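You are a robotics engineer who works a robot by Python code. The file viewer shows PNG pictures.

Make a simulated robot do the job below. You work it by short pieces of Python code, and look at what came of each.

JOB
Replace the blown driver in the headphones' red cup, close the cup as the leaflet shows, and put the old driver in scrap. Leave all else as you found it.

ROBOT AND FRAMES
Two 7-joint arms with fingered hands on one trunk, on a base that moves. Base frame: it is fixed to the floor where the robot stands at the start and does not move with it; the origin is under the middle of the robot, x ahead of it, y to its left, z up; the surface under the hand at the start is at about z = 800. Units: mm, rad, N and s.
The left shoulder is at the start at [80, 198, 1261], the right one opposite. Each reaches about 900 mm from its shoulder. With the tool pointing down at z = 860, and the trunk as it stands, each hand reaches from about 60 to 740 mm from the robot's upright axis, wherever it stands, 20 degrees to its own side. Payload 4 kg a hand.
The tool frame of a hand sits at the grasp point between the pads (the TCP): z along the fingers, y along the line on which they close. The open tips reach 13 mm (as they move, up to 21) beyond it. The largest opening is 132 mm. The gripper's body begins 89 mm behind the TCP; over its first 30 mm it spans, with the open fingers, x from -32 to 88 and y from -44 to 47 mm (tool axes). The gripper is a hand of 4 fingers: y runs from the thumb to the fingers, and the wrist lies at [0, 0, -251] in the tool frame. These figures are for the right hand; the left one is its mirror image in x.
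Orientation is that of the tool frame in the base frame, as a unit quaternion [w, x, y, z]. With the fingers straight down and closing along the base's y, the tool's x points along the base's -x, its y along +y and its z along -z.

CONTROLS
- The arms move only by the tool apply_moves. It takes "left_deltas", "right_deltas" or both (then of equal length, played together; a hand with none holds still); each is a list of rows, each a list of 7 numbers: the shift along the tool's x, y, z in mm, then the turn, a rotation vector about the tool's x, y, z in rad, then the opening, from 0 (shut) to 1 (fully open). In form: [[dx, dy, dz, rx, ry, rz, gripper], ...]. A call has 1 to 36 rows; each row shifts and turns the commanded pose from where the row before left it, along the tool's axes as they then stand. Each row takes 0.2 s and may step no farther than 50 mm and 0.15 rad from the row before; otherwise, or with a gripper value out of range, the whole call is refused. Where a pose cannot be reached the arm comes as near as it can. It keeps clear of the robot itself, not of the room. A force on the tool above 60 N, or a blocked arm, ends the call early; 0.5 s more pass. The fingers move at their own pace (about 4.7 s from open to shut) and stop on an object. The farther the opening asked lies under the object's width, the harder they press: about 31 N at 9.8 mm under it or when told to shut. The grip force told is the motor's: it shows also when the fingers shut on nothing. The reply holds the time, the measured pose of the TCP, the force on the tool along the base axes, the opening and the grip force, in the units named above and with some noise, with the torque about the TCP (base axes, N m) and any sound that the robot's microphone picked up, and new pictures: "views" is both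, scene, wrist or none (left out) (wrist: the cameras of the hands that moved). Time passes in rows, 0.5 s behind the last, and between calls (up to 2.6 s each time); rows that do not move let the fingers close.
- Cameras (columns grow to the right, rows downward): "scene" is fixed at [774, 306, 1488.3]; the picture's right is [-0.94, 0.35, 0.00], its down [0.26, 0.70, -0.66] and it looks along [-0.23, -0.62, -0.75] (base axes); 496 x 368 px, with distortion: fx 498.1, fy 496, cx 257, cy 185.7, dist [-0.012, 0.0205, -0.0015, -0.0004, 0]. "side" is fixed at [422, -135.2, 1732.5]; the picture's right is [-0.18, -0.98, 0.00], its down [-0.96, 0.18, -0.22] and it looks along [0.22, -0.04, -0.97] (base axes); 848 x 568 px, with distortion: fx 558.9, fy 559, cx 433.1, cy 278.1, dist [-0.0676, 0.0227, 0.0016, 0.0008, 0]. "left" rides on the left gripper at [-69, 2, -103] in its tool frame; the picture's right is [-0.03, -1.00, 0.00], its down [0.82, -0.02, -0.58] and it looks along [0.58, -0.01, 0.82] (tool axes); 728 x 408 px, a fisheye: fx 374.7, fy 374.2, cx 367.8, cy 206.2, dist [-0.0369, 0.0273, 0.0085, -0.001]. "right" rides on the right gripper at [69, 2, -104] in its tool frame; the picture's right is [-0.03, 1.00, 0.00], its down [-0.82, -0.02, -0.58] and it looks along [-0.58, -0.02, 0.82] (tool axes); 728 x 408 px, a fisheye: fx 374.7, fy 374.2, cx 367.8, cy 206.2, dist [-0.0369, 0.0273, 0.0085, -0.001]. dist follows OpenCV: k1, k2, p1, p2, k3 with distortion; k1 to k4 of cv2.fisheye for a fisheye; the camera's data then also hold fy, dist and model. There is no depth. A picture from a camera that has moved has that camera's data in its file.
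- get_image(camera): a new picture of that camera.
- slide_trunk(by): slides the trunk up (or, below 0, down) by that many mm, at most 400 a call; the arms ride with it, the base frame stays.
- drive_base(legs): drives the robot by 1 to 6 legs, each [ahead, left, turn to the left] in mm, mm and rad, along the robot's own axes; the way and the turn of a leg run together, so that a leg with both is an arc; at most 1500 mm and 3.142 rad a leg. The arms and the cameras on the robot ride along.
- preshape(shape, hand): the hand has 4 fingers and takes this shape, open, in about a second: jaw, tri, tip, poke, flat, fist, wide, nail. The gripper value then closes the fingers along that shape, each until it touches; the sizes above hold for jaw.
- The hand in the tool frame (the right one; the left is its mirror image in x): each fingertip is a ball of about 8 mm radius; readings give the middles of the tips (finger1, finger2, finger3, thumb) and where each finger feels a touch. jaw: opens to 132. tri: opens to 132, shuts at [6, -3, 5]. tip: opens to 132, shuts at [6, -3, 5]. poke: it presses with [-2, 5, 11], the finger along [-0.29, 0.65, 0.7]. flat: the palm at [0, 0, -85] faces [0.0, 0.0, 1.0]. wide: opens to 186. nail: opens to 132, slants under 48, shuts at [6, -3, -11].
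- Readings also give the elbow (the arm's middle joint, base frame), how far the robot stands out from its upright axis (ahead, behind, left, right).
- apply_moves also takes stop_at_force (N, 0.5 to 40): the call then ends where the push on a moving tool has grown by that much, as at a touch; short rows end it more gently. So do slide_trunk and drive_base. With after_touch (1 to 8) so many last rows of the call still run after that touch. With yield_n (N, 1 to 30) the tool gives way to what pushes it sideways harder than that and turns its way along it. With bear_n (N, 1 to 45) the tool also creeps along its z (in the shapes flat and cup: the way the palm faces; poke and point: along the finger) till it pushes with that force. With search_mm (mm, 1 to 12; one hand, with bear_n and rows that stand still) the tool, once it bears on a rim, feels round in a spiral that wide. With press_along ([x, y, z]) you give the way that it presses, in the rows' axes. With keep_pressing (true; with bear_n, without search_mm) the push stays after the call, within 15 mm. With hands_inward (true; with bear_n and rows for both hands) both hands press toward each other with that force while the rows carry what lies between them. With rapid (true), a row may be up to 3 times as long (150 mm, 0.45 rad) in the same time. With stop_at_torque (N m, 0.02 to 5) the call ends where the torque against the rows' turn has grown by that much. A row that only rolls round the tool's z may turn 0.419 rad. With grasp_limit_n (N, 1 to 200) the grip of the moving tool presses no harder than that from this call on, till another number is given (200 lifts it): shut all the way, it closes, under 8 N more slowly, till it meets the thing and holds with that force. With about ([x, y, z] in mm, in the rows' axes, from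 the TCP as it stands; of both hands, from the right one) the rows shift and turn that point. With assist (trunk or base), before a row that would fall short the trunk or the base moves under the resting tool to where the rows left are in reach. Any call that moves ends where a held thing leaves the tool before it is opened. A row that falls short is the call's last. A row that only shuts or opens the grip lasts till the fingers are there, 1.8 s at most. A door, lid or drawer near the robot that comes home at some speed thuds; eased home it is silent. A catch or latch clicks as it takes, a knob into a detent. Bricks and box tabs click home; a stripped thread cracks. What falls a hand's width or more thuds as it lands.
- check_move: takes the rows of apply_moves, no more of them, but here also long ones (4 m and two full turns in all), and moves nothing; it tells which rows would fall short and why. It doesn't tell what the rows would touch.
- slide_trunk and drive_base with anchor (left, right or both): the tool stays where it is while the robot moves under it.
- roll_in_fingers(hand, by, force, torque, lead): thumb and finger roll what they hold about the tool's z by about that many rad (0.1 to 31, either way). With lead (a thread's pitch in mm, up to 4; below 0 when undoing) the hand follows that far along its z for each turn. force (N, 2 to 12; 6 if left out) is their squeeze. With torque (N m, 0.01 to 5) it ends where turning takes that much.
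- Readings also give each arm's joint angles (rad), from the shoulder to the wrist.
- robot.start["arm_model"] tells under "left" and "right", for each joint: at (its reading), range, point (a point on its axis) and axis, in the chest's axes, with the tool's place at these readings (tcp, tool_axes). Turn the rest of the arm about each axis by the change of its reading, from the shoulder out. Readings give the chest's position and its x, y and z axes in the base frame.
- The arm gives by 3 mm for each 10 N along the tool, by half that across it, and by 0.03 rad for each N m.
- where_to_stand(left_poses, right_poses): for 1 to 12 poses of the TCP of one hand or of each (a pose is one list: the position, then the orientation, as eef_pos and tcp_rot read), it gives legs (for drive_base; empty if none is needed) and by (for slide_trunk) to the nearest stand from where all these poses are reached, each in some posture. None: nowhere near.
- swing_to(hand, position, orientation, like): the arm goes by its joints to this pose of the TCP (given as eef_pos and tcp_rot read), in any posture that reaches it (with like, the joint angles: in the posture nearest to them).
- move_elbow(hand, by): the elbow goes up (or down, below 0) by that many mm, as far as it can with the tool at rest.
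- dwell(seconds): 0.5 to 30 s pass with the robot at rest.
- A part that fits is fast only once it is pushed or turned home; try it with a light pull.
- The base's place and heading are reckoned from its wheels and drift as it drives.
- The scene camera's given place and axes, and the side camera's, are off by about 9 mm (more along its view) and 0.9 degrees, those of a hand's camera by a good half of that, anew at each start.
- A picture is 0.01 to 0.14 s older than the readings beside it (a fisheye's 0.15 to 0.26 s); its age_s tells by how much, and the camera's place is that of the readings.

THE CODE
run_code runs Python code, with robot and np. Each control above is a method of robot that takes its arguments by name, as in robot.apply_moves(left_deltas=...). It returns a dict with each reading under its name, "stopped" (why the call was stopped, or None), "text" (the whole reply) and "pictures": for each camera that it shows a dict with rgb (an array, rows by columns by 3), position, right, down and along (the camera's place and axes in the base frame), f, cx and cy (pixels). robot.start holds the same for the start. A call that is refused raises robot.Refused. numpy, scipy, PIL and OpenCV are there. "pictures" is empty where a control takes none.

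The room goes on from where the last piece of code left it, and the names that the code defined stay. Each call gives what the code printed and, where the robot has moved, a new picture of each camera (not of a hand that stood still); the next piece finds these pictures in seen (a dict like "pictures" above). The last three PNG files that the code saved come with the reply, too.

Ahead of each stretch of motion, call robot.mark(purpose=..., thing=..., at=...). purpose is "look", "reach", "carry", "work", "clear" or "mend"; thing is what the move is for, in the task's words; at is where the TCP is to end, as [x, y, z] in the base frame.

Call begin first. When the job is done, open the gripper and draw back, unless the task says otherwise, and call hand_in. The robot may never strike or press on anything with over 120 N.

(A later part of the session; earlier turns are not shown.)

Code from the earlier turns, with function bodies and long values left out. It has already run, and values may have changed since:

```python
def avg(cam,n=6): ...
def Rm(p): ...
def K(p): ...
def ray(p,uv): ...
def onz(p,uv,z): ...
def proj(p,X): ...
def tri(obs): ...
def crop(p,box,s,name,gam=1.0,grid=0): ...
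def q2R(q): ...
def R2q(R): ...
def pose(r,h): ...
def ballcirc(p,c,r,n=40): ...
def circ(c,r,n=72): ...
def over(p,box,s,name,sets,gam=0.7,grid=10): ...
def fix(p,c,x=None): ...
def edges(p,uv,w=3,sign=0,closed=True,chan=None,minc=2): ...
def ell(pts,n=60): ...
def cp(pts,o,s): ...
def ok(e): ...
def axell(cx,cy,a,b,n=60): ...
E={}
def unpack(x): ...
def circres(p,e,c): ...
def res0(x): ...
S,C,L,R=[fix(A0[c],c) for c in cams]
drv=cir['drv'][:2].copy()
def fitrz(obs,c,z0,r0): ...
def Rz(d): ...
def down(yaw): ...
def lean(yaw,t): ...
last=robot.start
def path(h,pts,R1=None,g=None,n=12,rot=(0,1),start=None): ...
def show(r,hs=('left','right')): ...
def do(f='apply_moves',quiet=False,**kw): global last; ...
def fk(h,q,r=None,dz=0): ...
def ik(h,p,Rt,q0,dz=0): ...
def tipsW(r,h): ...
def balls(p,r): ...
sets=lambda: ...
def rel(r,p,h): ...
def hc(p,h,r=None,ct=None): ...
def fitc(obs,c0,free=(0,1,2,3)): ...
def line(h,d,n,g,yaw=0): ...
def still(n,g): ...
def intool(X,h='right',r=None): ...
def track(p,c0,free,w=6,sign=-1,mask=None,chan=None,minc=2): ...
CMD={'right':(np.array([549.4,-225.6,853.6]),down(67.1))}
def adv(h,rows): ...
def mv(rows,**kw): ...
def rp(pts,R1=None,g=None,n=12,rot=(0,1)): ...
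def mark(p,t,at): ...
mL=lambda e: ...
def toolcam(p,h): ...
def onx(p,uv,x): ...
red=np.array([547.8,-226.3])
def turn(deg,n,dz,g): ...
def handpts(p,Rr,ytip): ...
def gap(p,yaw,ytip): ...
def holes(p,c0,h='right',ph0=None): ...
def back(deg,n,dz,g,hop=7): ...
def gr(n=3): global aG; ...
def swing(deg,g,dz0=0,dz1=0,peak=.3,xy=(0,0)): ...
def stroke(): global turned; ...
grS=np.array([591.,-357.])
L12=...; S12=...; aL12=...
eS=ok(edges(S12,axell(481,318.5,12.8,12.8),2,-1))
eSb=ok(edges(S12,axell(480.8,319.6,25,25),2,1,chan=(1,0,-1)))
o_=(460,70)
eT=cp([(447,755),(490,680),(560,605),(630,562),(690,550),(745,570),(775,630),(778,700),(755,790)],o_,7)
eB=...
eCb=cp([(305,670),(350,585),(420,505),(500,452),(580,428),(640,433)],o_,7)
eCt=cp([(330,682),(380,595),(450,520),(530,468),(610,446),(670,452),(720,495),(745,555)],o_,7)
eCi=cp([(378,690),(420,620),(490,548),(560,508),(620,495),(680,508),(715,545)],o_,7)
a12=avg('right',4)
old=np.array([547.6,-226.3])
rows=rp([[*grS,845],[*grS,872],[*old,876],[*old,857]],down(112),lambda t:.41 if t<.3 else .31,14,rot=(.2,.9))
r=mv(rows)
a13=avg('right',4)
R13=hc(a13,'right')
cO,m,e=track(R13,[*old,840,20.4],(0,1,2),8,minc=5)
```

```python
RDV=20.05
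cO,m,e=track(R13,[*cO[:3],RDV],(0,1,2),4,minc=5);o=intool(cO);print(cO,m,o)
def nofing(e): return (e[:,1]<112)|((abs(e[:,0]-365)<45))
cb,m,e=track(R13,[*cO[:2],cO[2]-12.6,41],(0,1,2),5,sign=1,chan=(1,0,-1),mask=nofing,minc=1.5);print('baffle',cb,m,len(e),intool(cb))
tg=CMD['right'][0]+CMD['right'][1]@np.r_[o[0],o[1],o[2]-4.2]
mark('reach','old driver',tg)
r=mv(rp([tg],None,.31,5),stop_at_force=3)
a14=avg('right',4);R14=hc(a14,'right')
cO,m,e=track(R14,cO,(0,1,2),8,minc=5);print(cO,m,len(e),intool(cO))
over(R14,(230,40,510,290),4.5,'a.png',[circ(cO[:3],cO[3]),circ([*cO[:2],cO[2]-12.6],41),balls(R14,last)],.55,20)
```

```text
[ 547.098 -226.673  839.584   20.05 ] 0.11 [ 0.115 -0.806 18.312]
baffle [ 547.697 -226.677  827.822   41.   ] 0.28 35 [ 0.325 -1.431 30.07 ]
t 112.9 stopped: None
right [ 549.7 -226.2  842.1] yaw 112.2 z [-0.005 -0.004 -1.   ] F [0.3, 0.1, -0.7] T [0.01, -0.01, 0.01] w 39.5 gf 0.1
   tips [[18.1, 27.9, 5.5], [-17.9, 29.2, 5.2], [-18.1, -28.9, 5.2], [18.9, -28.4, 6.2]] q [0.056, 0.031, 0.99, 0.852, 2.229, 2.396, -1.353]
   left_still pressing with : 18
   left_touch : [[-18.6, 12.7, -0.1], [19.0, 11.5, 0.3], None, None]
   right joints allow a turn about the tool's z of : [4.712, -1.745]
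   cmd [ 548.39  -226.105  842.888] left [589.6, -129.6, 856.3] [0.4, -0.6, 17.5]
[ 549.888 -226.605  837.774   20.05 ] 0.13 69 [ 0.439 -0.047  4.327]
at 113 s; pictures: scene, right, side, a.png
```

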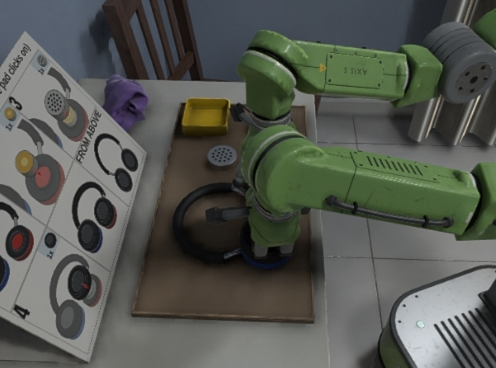

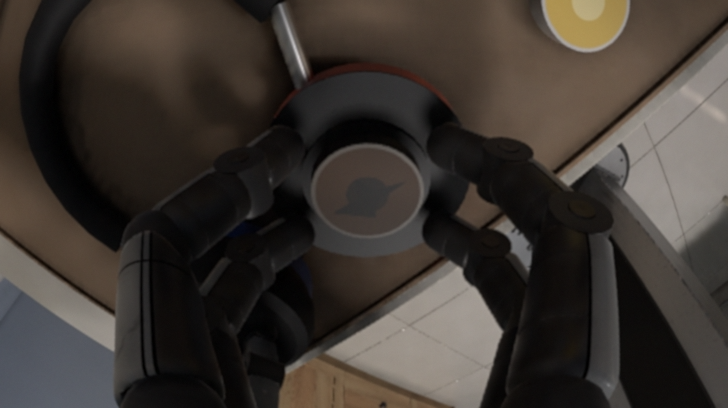

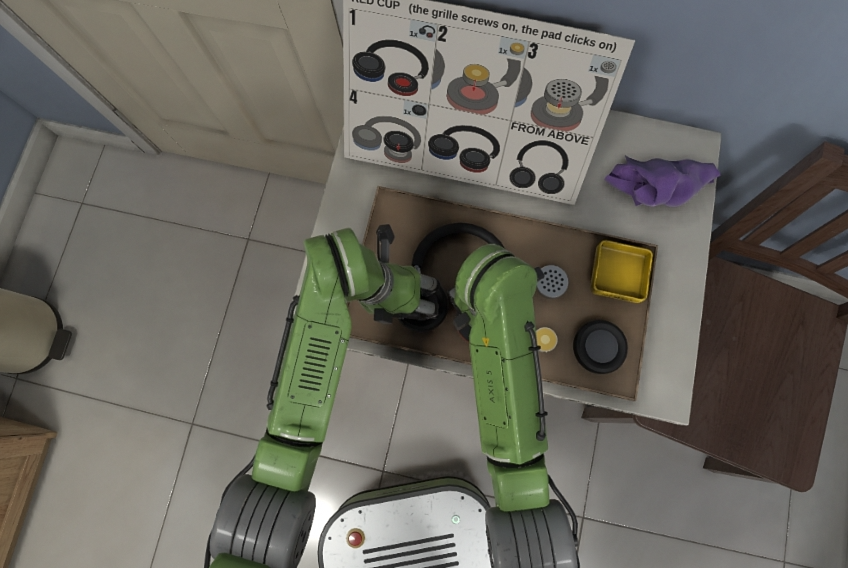

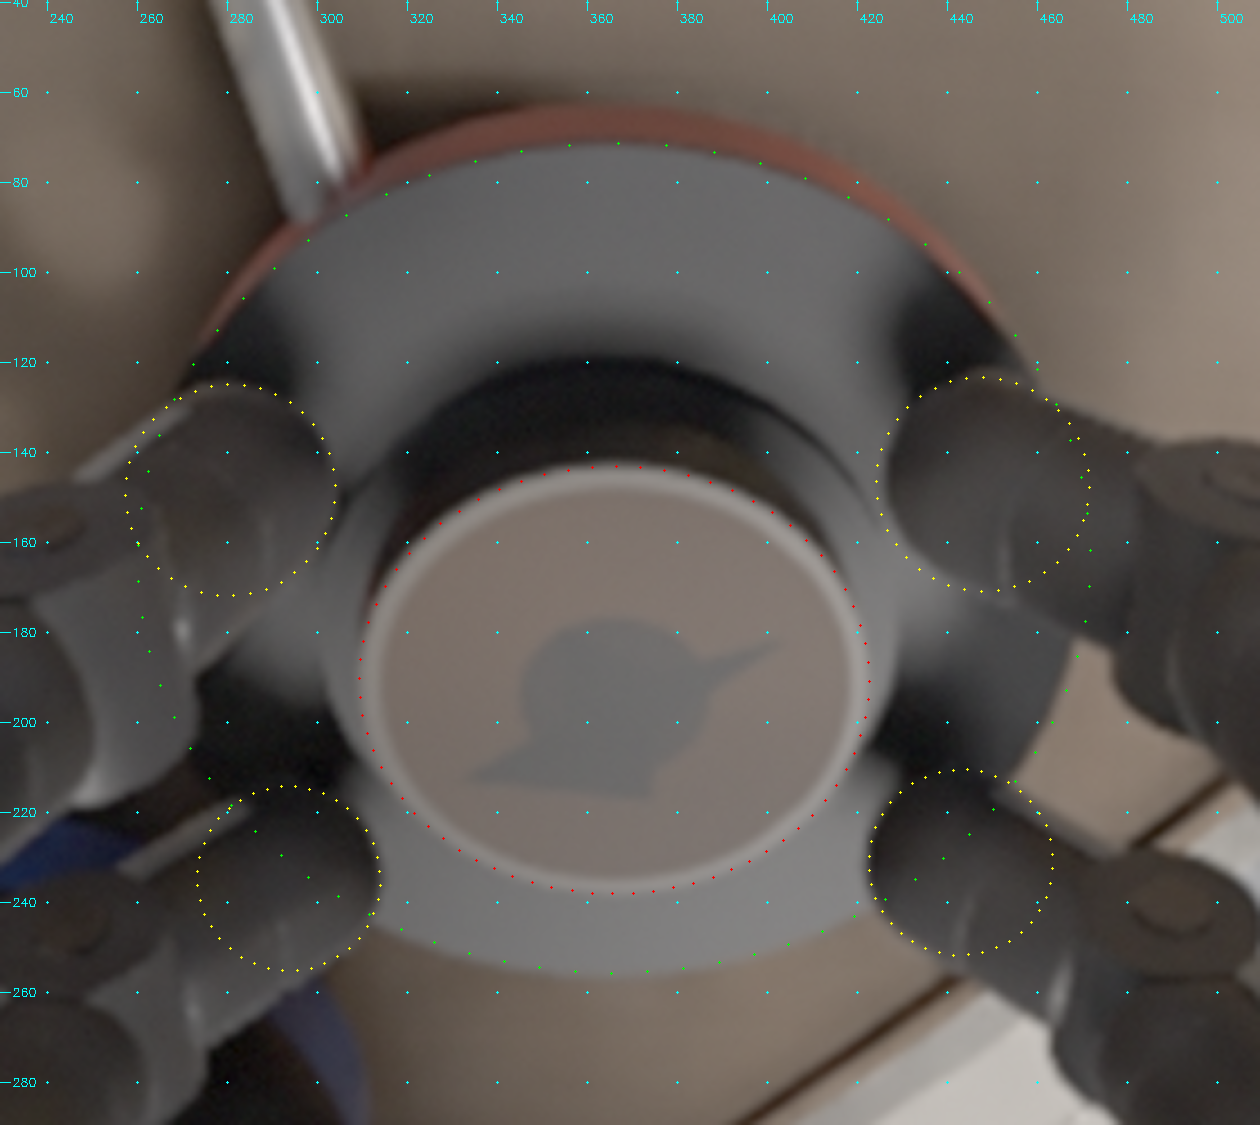

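```python
mark('reach','old driver',tg)
r=mv(still(6,.05),grasp_limit_n=10)
T=last.get('right_touch')
if T and all(t is not None and np.hypot(t[0],t[1])<22.8 and t[2]<9.5 for t in T):
    mark('carry','old driver',tg+[0,0,12])
    r=mv([[0,0,-1.5,0,0,0,.05]]*2+[[0,0,-3,0,0,0,.05]]*3,stop_at_force=4)
a15=avg('right',4);R15=hc(a15,'right')
cO,m,e=track(R15,np.r_[pose(last,'right')[0]-[0,0,4],RDV],(0,1,2),8,minc=5);print(cO,m,len(e),intool(cO))
over(R15,(230,40,510,290),4.5,'a.png',[circ(cO[:3],cO[3]),balls(R15,last)],.55,20)
```

```text
t 114.8 stopped: None
right [ 548.2 -224.8  844.1] yaw 112.2 z [-0.003 -0.005 -1.   ] F [-0.5, -1.4, 2.5] T [-0.04, -0.02, -0.01] w 21.5 gf 9.6
   tips [[17.8, 20.2, 5.3], [-18.1, 18.4, 5.3], [-17.5, -19.0, 5.2], [19.8, -16.6, 4.6]] q [0.056, 0.031, 0.991, 0.853, 2.227, 2.398, -1.353]
   left_mean force : [-0.1, -0.63, 17.63]
   left_still pressing with : 18
   left_touch : [[-18.8, 13.2, 0.3], [19.2, 12.3, -0.1], None, None]
   right_mean force : [0.24, -0.58, 1.95]
   right_touch : [[14.1, 18.5, 13.0], [-14.3, 17.0, 11.9], [-13.8, -18.1, 13.7], [15.1, -16.3, 10.3]]
   right joints allow a turn about the tool's z of : [4.712, -1.745]
   cmd [ 548.39  -226.105  842.888] left [589.6, -129.6, 856.3] [-0.1, -1.3, 18.1]
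[ 547.465 -224.799  839.381   20.05 ] 0.41 65 [-0.295  0.657  4.722]
at 115 s; pictures: scene, right, side, a.png
```

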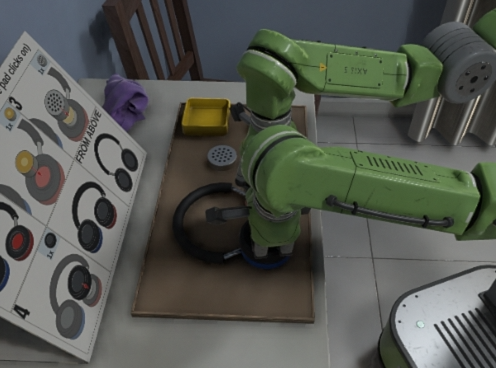

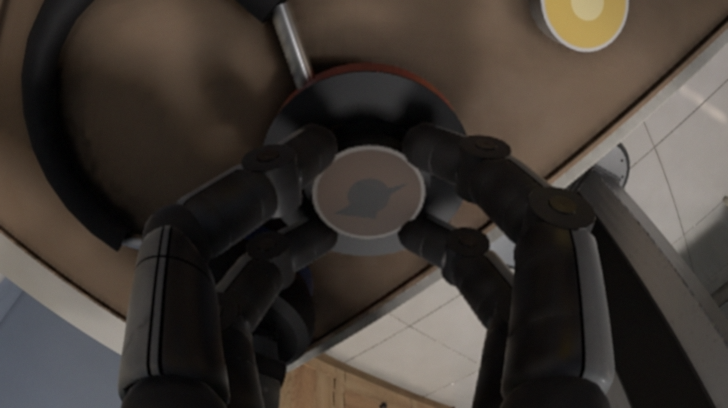

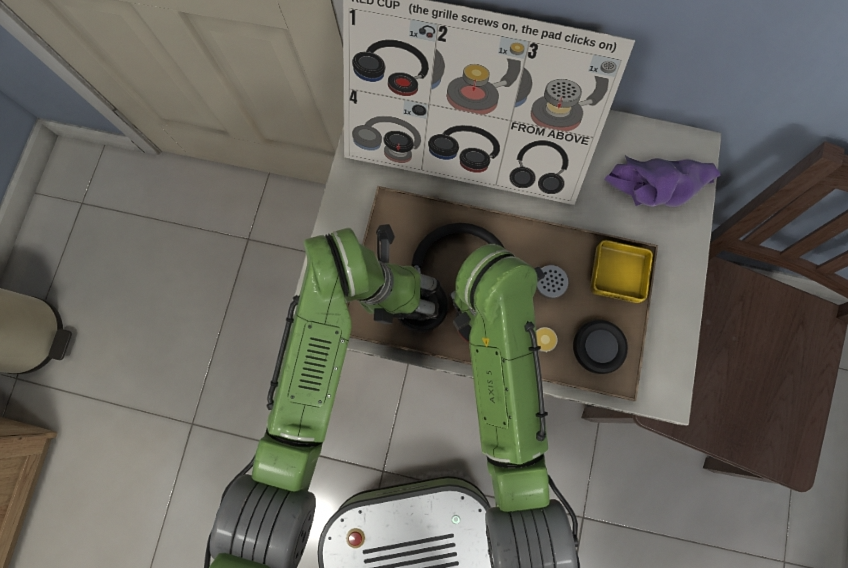

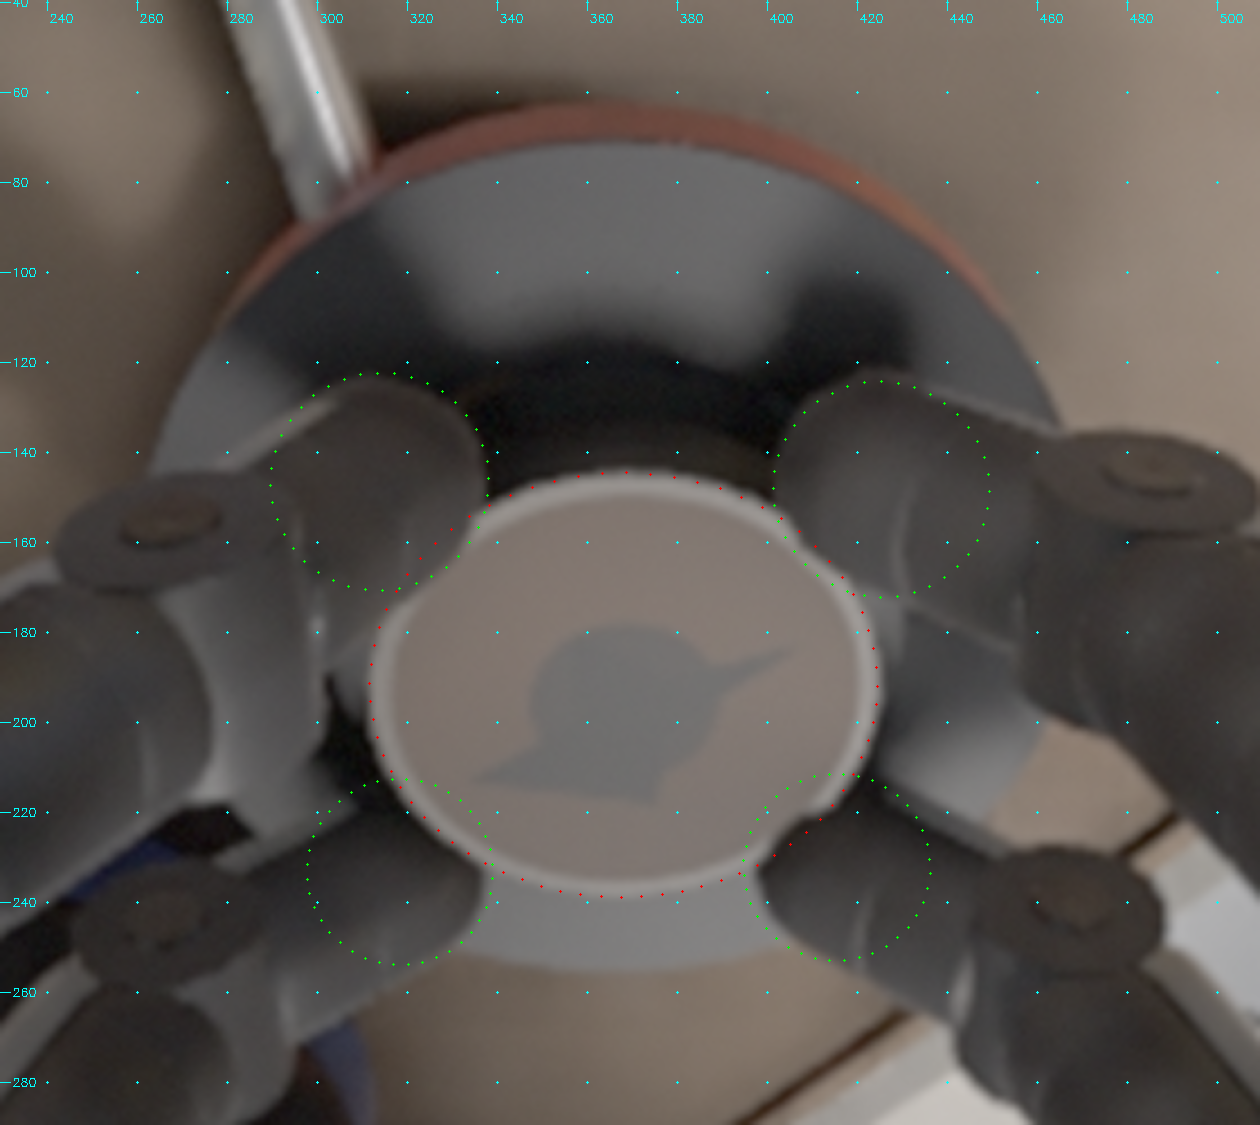

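```python
mark('carry','old driver',tg+[0,0,10])
r=mv([[0,0,-.8,0,0,0,.05]]*3+[[0,0,-2,0,0,0,.05]]*4,stop_at_force=6)
a15=avg('right',4);R15=hc(a15,'right')
cO,m,e=track(R15,np.r_[pose(last,'right')[0]-[0,0,5],RDV],(0,1,2),8,minc=5);print(cO,m,len(e),intool(cO))
over(R15,(230,40,510,290),4.5,'a.png',[circ(cO[:3],cO[3]),balls(R15,last)],.55,20)
Lx=avg('left',3);crop(Lx,(460,60,680,240),5,'b.png',.5,20);
```

```text
t 117.2 stopped: stopped in row 7 (right hand): the force on the tool changed by as much as was asked; the commanded pose now lies on the row's line, as far along as the tool got
right [ 547.9 -226.1  850.1] yaw 112.2 z [-0.003 -0.001 -1.   ] F [-0.6, -2.2, -2.5] T [0.04, 0.0, 0.01] w 20.8 gf 10.3
   tips [[18.4, 20.1, 6.3], [-18.1, 18.4, 5.3], [-17.4, -15.8, 4.1], [19.8, -16.6, 4.6]] q [0.058, 0.023, 1.011, 0.853, 2.22, 2.417, -1.367]
   left_still pressing with : 18
   left_touch : [[-19.5, 10.1, 2.2], [18.9, 14.4, -1.5], None, None]
   right_touch : [[13.6, 17.1, 10.8], [-14.1, 16.9, 12.1], [-13.9, -13.4, 4.0], [14.7, -16.5, 9.9]]
   right joints allow a turn about the tool's z of : [4.712, -1.745]
   stopped in row 7 (right hand) : the force on the tool changed by as much as was asked; the commanded pose now lies on the row's line, as far along as the tool got
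   cmd [ 548.39  -226.105  850.1  ] left [588.5, -128.2, 856.8] [1.1, 0.7, 18.1]
[ 547.565 -226.868  846.425   20.05 ] 0.61 60 [0.587 0.59  3.676]
at 118 s; pictures: scene, right, side, a.png, b.png
```

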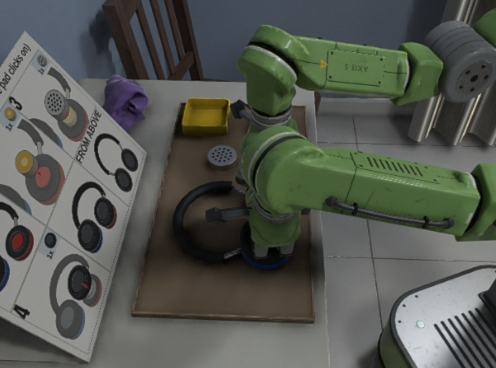

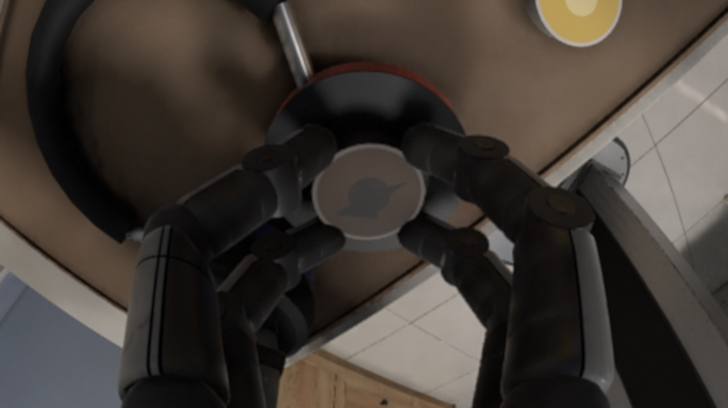

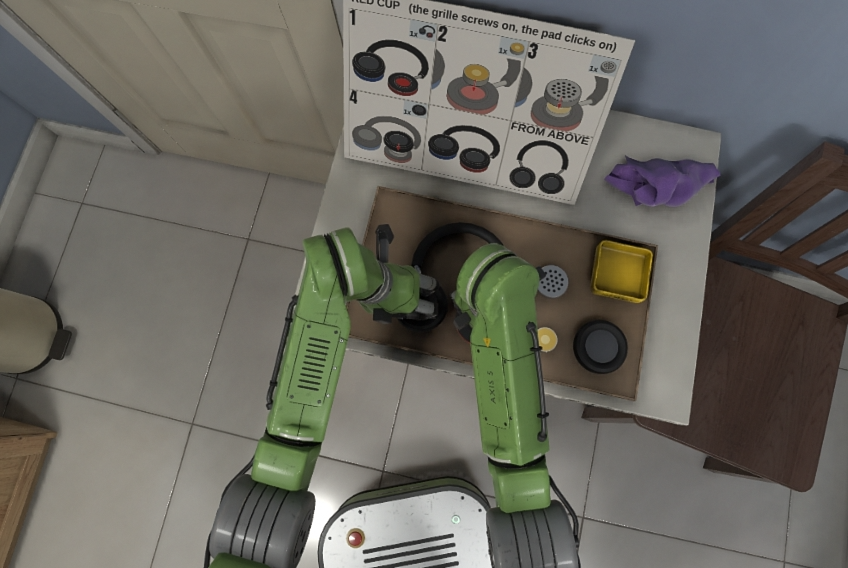

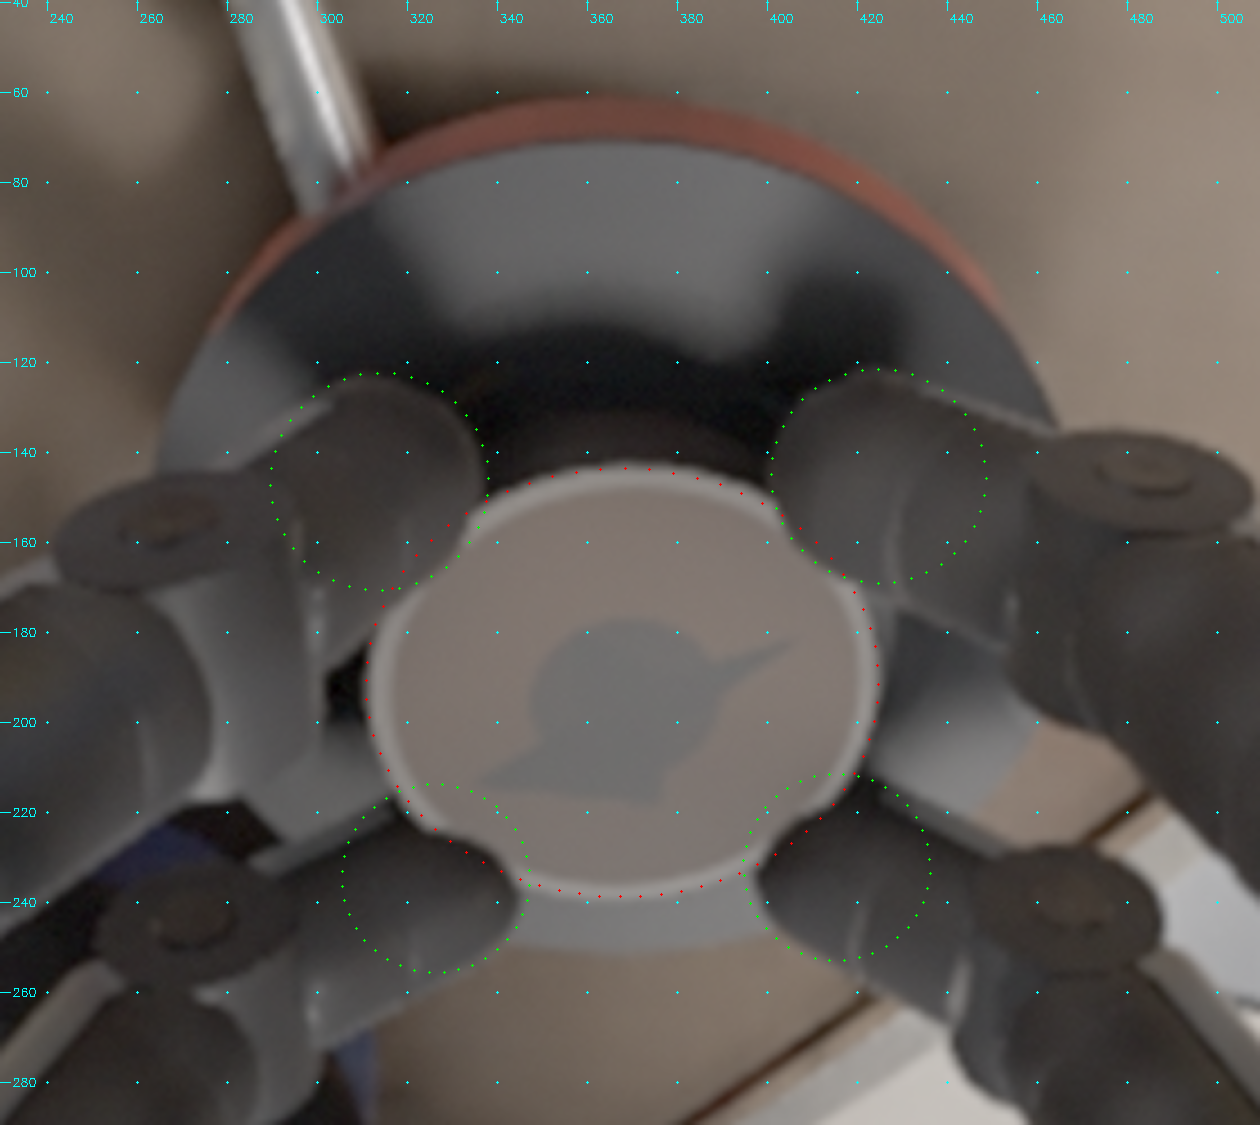

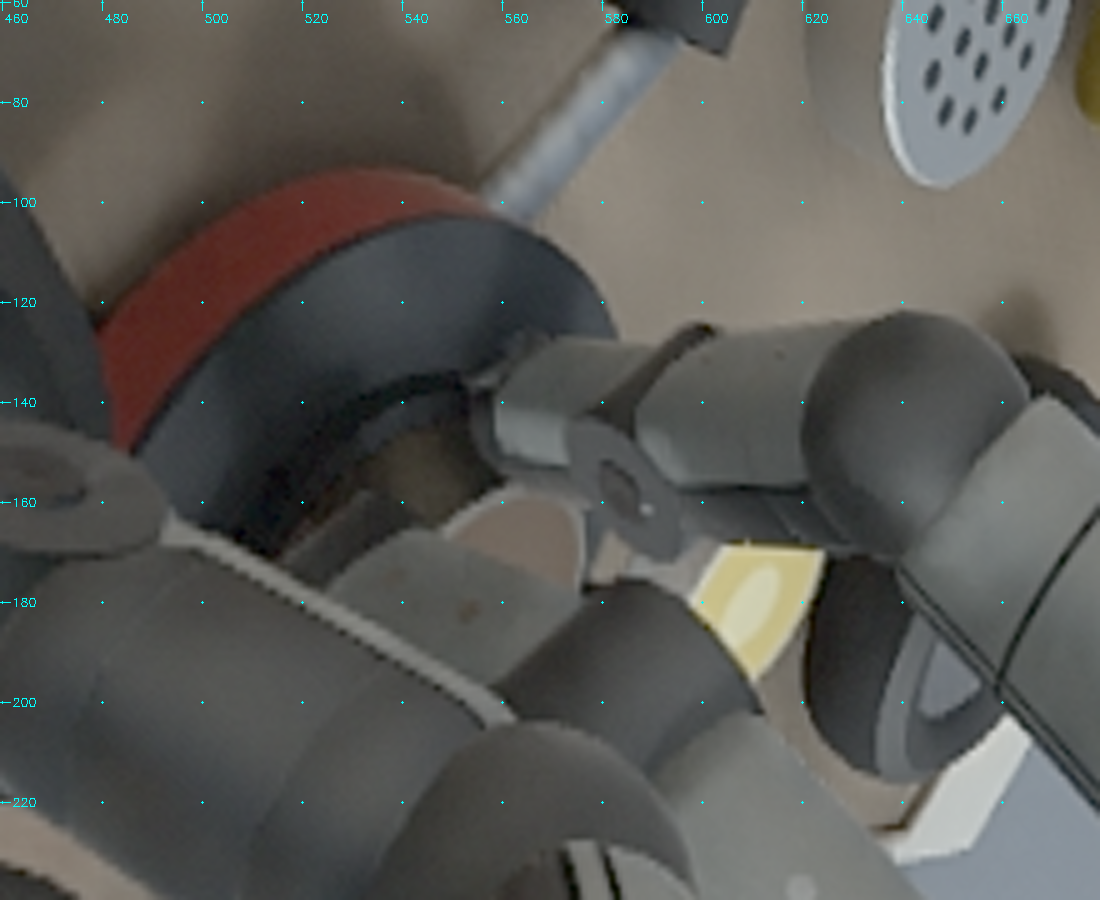

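```python
CMD['right'][0][2]=851
mark('mend','old driver',tg+[0,0,1.8])
r=mv([[0,0,1.5,0,0,0,.05]]*5,stop_at_force=5)
r=mv(still(4,.28))
def drvT(z=5,sg=-1,n=3,w=8):
    global aD,RDc,cD
    aD=avg('right',n);RDc=hc(aD,'right');p,Rr=pose(last,'right')
    cD,m,e=track(RDc,np.r_[p-[0,0,z],RDV],(0,1,2),w,sg,minc=5);print('driver',cD,m,len(e),intool(cD));return intool(cD)
o=drvT()
over(RDc,(230,40,510,290),4.5,'a.png',[circ(cD[:3],cD[3]),circ([*cD[:2],cD[2]-12.3],41),balls(RDc,last)],.55,20)
```

```text
t 119.9 stopped: stopped in row 5 (right hand): the force on the tool changed by as much as was asked; the commanded pose now lies on the row's line, as far along as the tool got
right [ 548.2 -226.   845.1] yaw 112.2 z [-0.001 -0.002 -1.   ] F [0.0, -2.6, 1.2] T [-0.03, 0.02, 0.0] w 21.3 gf 10.2
   tips [[17.6, 20.3, 4.9], [-18.1, 18.4, 5.3], [-17.4, -15.8, 4.1], [19.8, -16.6, 4.6]] q [0.058, 0.028, 0.995, 0.857, 2.229, 2.402, -1.356]
   left_still pressing with : 18
   left_touch : [[-18.8, 11.7, -0.6], [18.7, 12.7, 0.2], None, None]
   right_touch : [[14.2, 18.3, 11.3], [-13.1, 16.5, 12.8], [-14.3, -12.6, 4.7], [14.9, -16.1, 9.9]]
   right joints allow a turn about the tool's z of : [4.712, -1.745]
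   stopped in row 5 (right hand) : the force on the tool changed by as much as was asked; the commanded pose now lies on the row's line, as far along as the tool got
   cmd [ 548.39  -226.105  845.1  ] left [590.4, -129.8, 856.1] [1.2, -0.2, 18.3]
t 121.5 stopped: None
right [ 548.  -223.9  844. ] yaw 112.2 z [-0.003 -0.001 -1.   ] F [0.2, -1.1, -0.9] T [0.0, 0.02, 0.0] w 37.4 gf 0.0
   tips [[17.7, 26.7, 5.2], [-18.0, 27.3, 5.3], [-17.6, -26.9, 3.8], [18.4, -27.5, 5.1]] q [0.058, 0.026, 0.993, 0.857, 2.231, 2.402, -1.356]
   left_mean force : [0.79, -0.02, 18.53]
   left_still pressing with : 18
   left_touch : [[-19.5, 11.7, 0.6], [18.8, 10.2, 0.4], None, None]
   right_mean force : [-0.12, -0.82, 0.33]
   right joints allow a turn about the tool's z of : [4.712, -1.745]
   cmd [ 548.39  -226.105  845.1  ] left [590.4, -129.8, 856.0] [1.5, -0.4, 17.8]
driver [ 549.088 -225.014  837.817   20.05 ] 0.13 71 [ 1.446 -0.604  6.181]
at 122 s; pictures: scene, right, side, a.png
```

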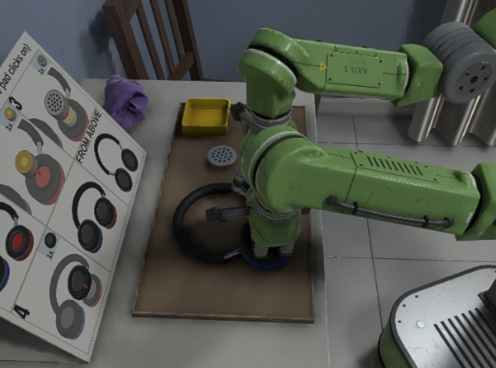

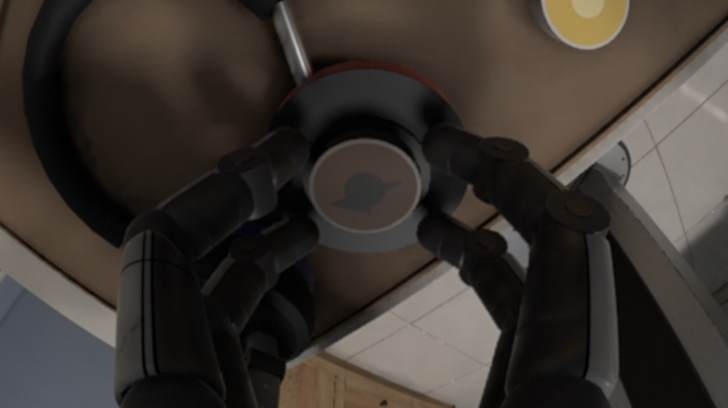

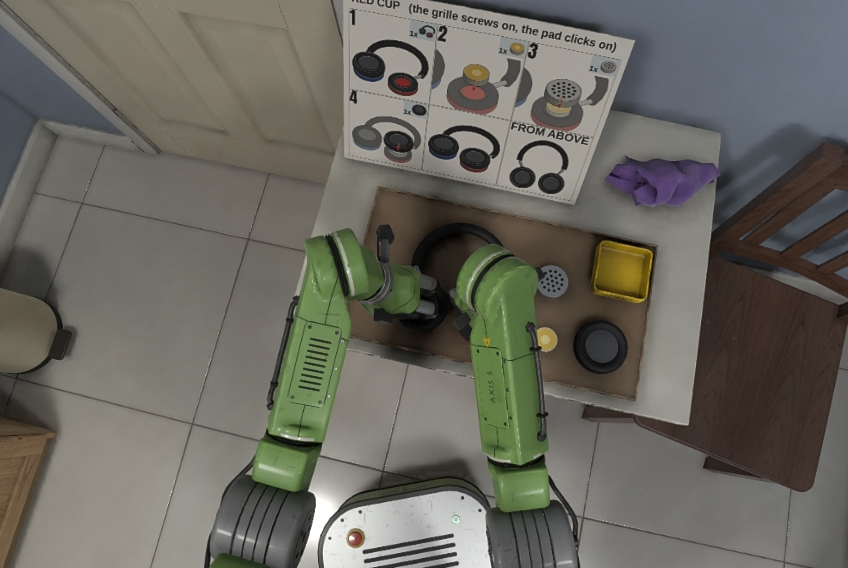

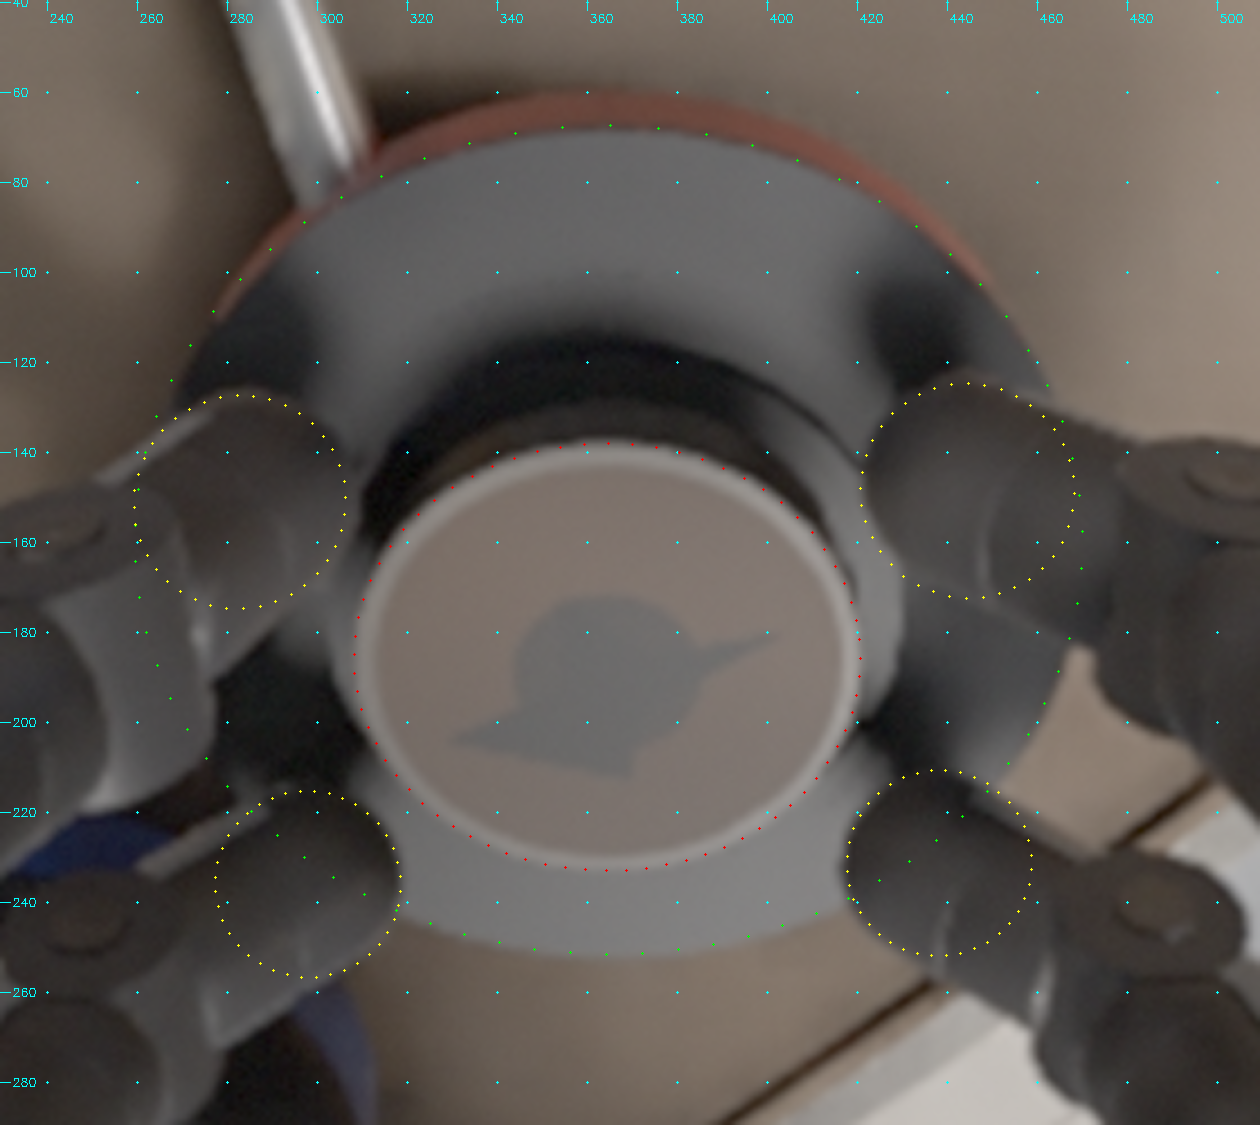

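```python
mark('mend','old driver',tg+[0,0,2])
r=mv([[.6,-.3,-.1,0,0,0,.28]]*2+still(6,.03),grasp_limit_n=9)
T=last.get('right_touch')
if T and all(t is not None and np.hypot(t[0],t[1])<21.8 for t in T):
    mark('carry','old driver',tg+[0,0,12])
    r=mv([[0,0,-1,0,0,0,.03]]*2+[[0,0,-2,0,0,0,.03]]*4,stop_at_force=4)
o=drvT()
over(RDc,(230,40,510,290),4.5,'a.png',[circ(cD[:3],cD[3]),balls(RDc,last)],.55,20)
Lx=avg('left',3);crop(Lx,(460,60,680,240),5,'b.png',.5,20);
```

```text
t 124.3 stopped: None
right [ 549.3 -225.8  845.5] yaw 112.2 z [-0.003 -0.001 -1.   ] F [0.4, 0.4, 1.3] T [-0.01, 0.02, 0.01] w 20.4 gf 7.5
   tips [[19.1, 17.4, 3.9], [-18.3, 18.0, 5.5], [-17.9, -16.8, 5.2], [19.2, -15.5, 3.8]] q [0.059, 0.033, 0.993, 0.852, 2.231, 2.403, -1.36]
   left_mean force : [0.76, -0.48, 18.22]
   left_still pressing with : 18
   left_touch : [[-18.7, 12.1, -0.7], [18.1, 11.5, -0.4], None, None]
   right_mean force : [-0.03, -0.06, 1.19]
   right_touch : [[15.2, 13.3, 6.2], [-15.6, 14.1, 7.1], [-14.1, -12.8, 6.6], [14.7, -12.1, 6.2]]
   right joints allow a turn about the tool's z of : [4.712, -1.745]
   cmd [ 549.396 -226.993  845.3  ] left [590.4, -129.9, 856.0] [0.5, -0.3, 18.4]
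t 125.9 stopped: None
right [ 548.6 -225.8  856.3] yaw 112.2 z [-0.003 -0.001 -1.   ] F [1.5, 0.1, -0.7] T [0.02, -0.01, 0.01] w 18.0 gf 6.1
   tips [[18.6, 14.3, 4.5], [-17.4, 16.0, 4.0], [-18.1, -15.2, 3.4], [19.0, -11.7, 4.1]] q [0.059, 0.03, 1.025, 0.841, 2.206, 2.436, -1.382]
   left_still pressing with : 18
   left_touch : [[-19.3, 12.0, -0.1], [19.1, 11.0, 0.0], None, None]
   right_touch : [[13.8, 13.1, 13.5], [-14.0, 14.0, 12.2], [-14.5, -14.2, 13.0], [14.4, -13.7, 12.1]]
   right joints allow a turn about the tool's z of : [4.712, -1.745]
   cmd [ 549.396 -226.993  855.3  ] left [590.4, -129.9, 856.0] [1.4, -0.1, 18.6]
driver [ 549.574 -226.596  848.153   20.05 ] 0.22 25 [ 1.109 -0.624  8.145]
at 127 s; pictures: scene, right, side, a.png, b.png
```

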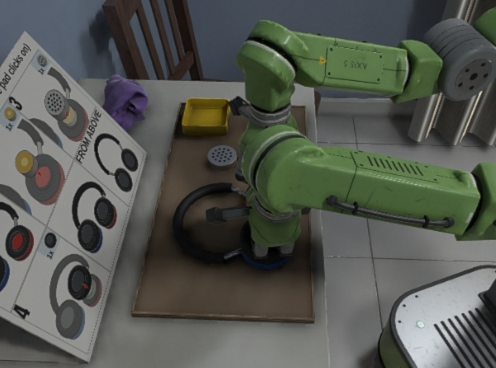

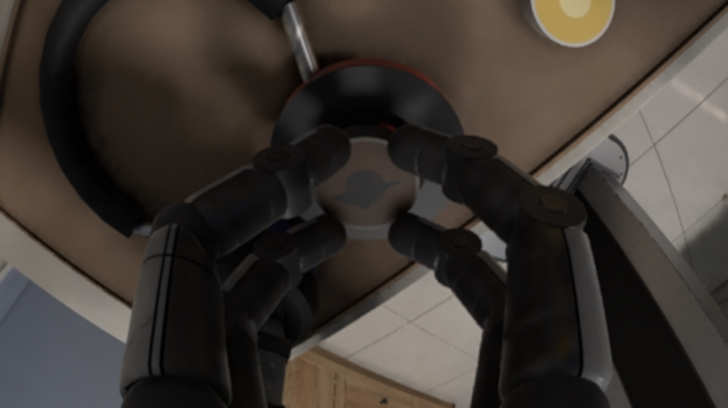

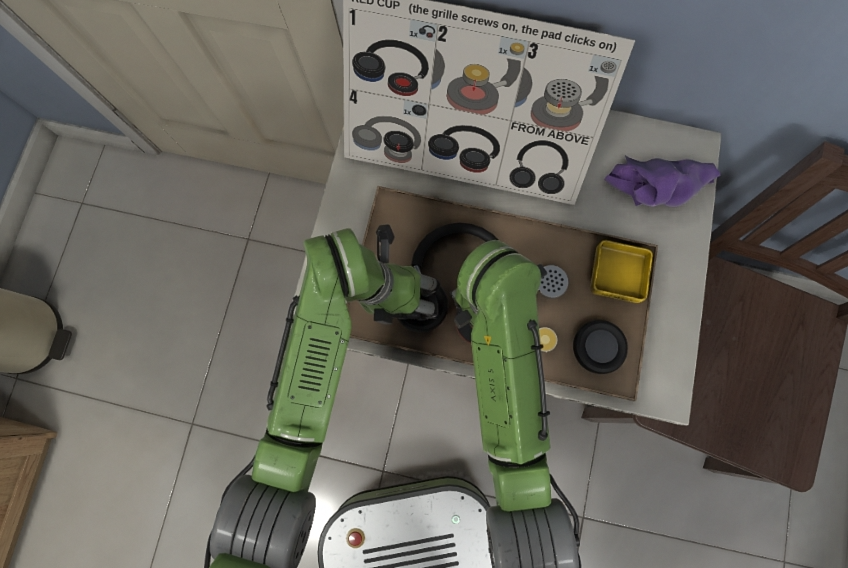

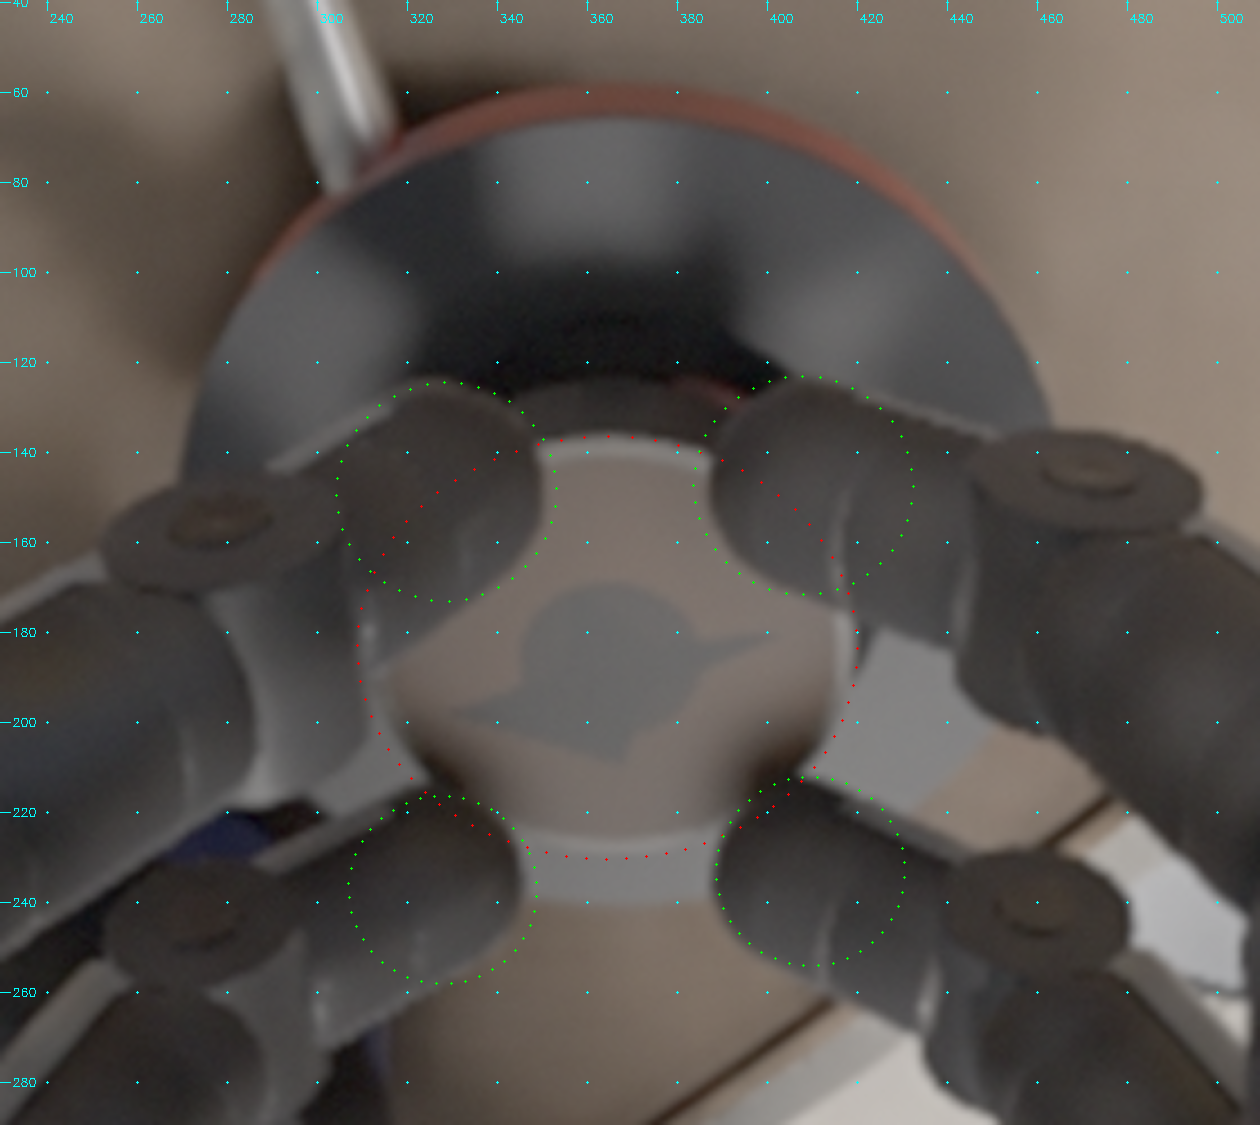

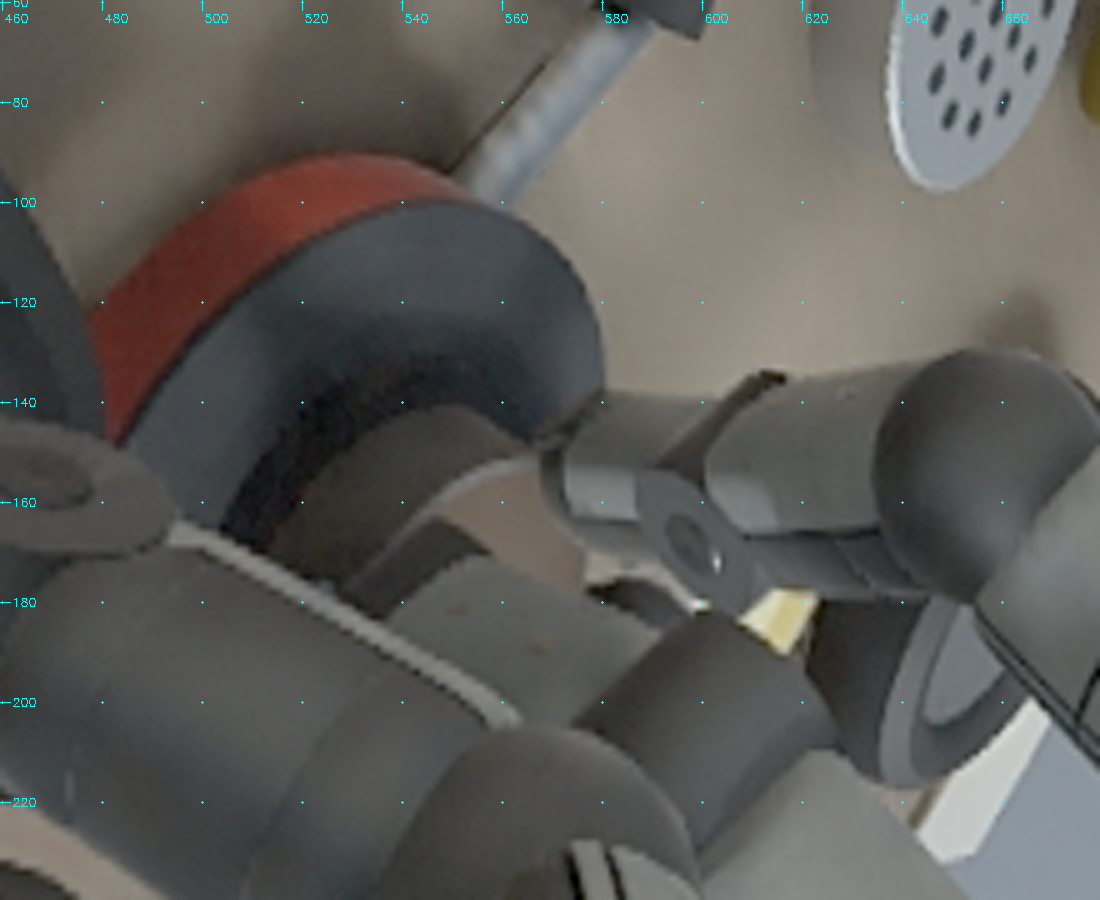

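```python
scr=np.array([584.5,-476.5])
rows=rp([[549.4,-229,876],[*scr,886],[*scr,838]],down(100),.03,18)
print(robot.check_move(right_deltas=rows)['text'])
mark('carry','old driver',[*scr,831])
r=mv(rows)
o=drvT(8)
if not r['stopped']: r=mv([[0,0,1.5,0,0,0,.03]]*9,stop_at_force=2)
S16=fix(avg('side'),'side');aL16=avg('left');L16=hc(aL16,'left')
crop(S16,(425,260,585,360),8,'a.png',.6,10);crop(L16,(460,70,640,230),7,'b.png',.5,10);
```

```text
every row is in reach
right fingertips at the last pose, as now bent (base frame): [[573.0, -496.0, 835.0], [566.0, -461.0, 835.0], [597.0, -455.0, 835.0], [600.0, -492.0, 835.0]]
t 132.6 stopped: None
right [ 584.6 -475.6  838.6] yaw 100.1 z [ 0.003 -0.003 -1.   ] F [-0.5, 0.0, -0.3] T [0.03, 0.01, -0.03] w 17.6 gf 5.8
   tips [[18.6, 14.3, 4.5], [-17.4, 16.0, 4.0], [-18.0, -16.5, 5.0], [19.2, -13.6, 4.3]] q [0.504, 0.627, 0.517, 0.545, 2.44, 2.075, -1.382]
   left_still pressing with : 18
   left_touch : [[-19.1, 13.5, 0.1], [18.9, 10.4, -0.2], None, None]
   right_touch : [[14.1, 13.3, 13.2], [-14.6, 14.5, 11.4], [-13.7, -13.8, 12.7], [13.8, -14.1, 12.7]]
   right joints allow a turn about the tool's z of : [4.363, -1.745]
   cmd [ 584.5 -476.5  838. ] left [590.4, -130.0, 856.1] [1.0, 0.8, 19.2]
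driver [ 585.649 -476.49   830.076   20.05 ] 0.28 27 [ 1.033 -0.855  8.53 ]
t 134.1 stopped: stopped in row 4 (right hand): the force on the tool changed by as much as was asked; the commanded pose now lies on the row's line, as far along as the tool got
right [ 585.5 -476.7  836.2] yaw 100.1 z [ 0.003 -0.003 -1.   ] F [-0.3, 0.3, -0.1] T [0.03, 0.0, -0.01] w 18.8 gf 7.8
   tips [[18.6, 14.3, 4.5], [-17.9, 14.4, 3.4], [-19.2, -15.5, 4.0], [19.2, -13.6, 4.3]] q [0.504, 0.63, 0.51, 0.543, 2.443, 2.066, -1.379]
   left_still pressing with : 18
   left_touch : [[-19.3, 12.9, 0.2], [19.5, 11.3, 0.5], None, None]
   right_touch : [[13.5, 13.3, 11.9], [-14.5, 14.1, 12.8], [-14.3, -14.8, 12.7], [15.2, -12.9, 11.7]]
   right joints allow a turn about the tool's z of : [4.363, -1.745]
   stopped in row 4 (right hand) : the force on the tool changed by as much as was asked; the commanded pose now lies on the row's line, as far along as the tool got
   cmd [ 584.5 -476.5  836.2] left [590.4, -130.0, 856.1] [0.2, 0.3, 18.7]
at 135 s; pictures: scene, right, side, a.png, b.png
```

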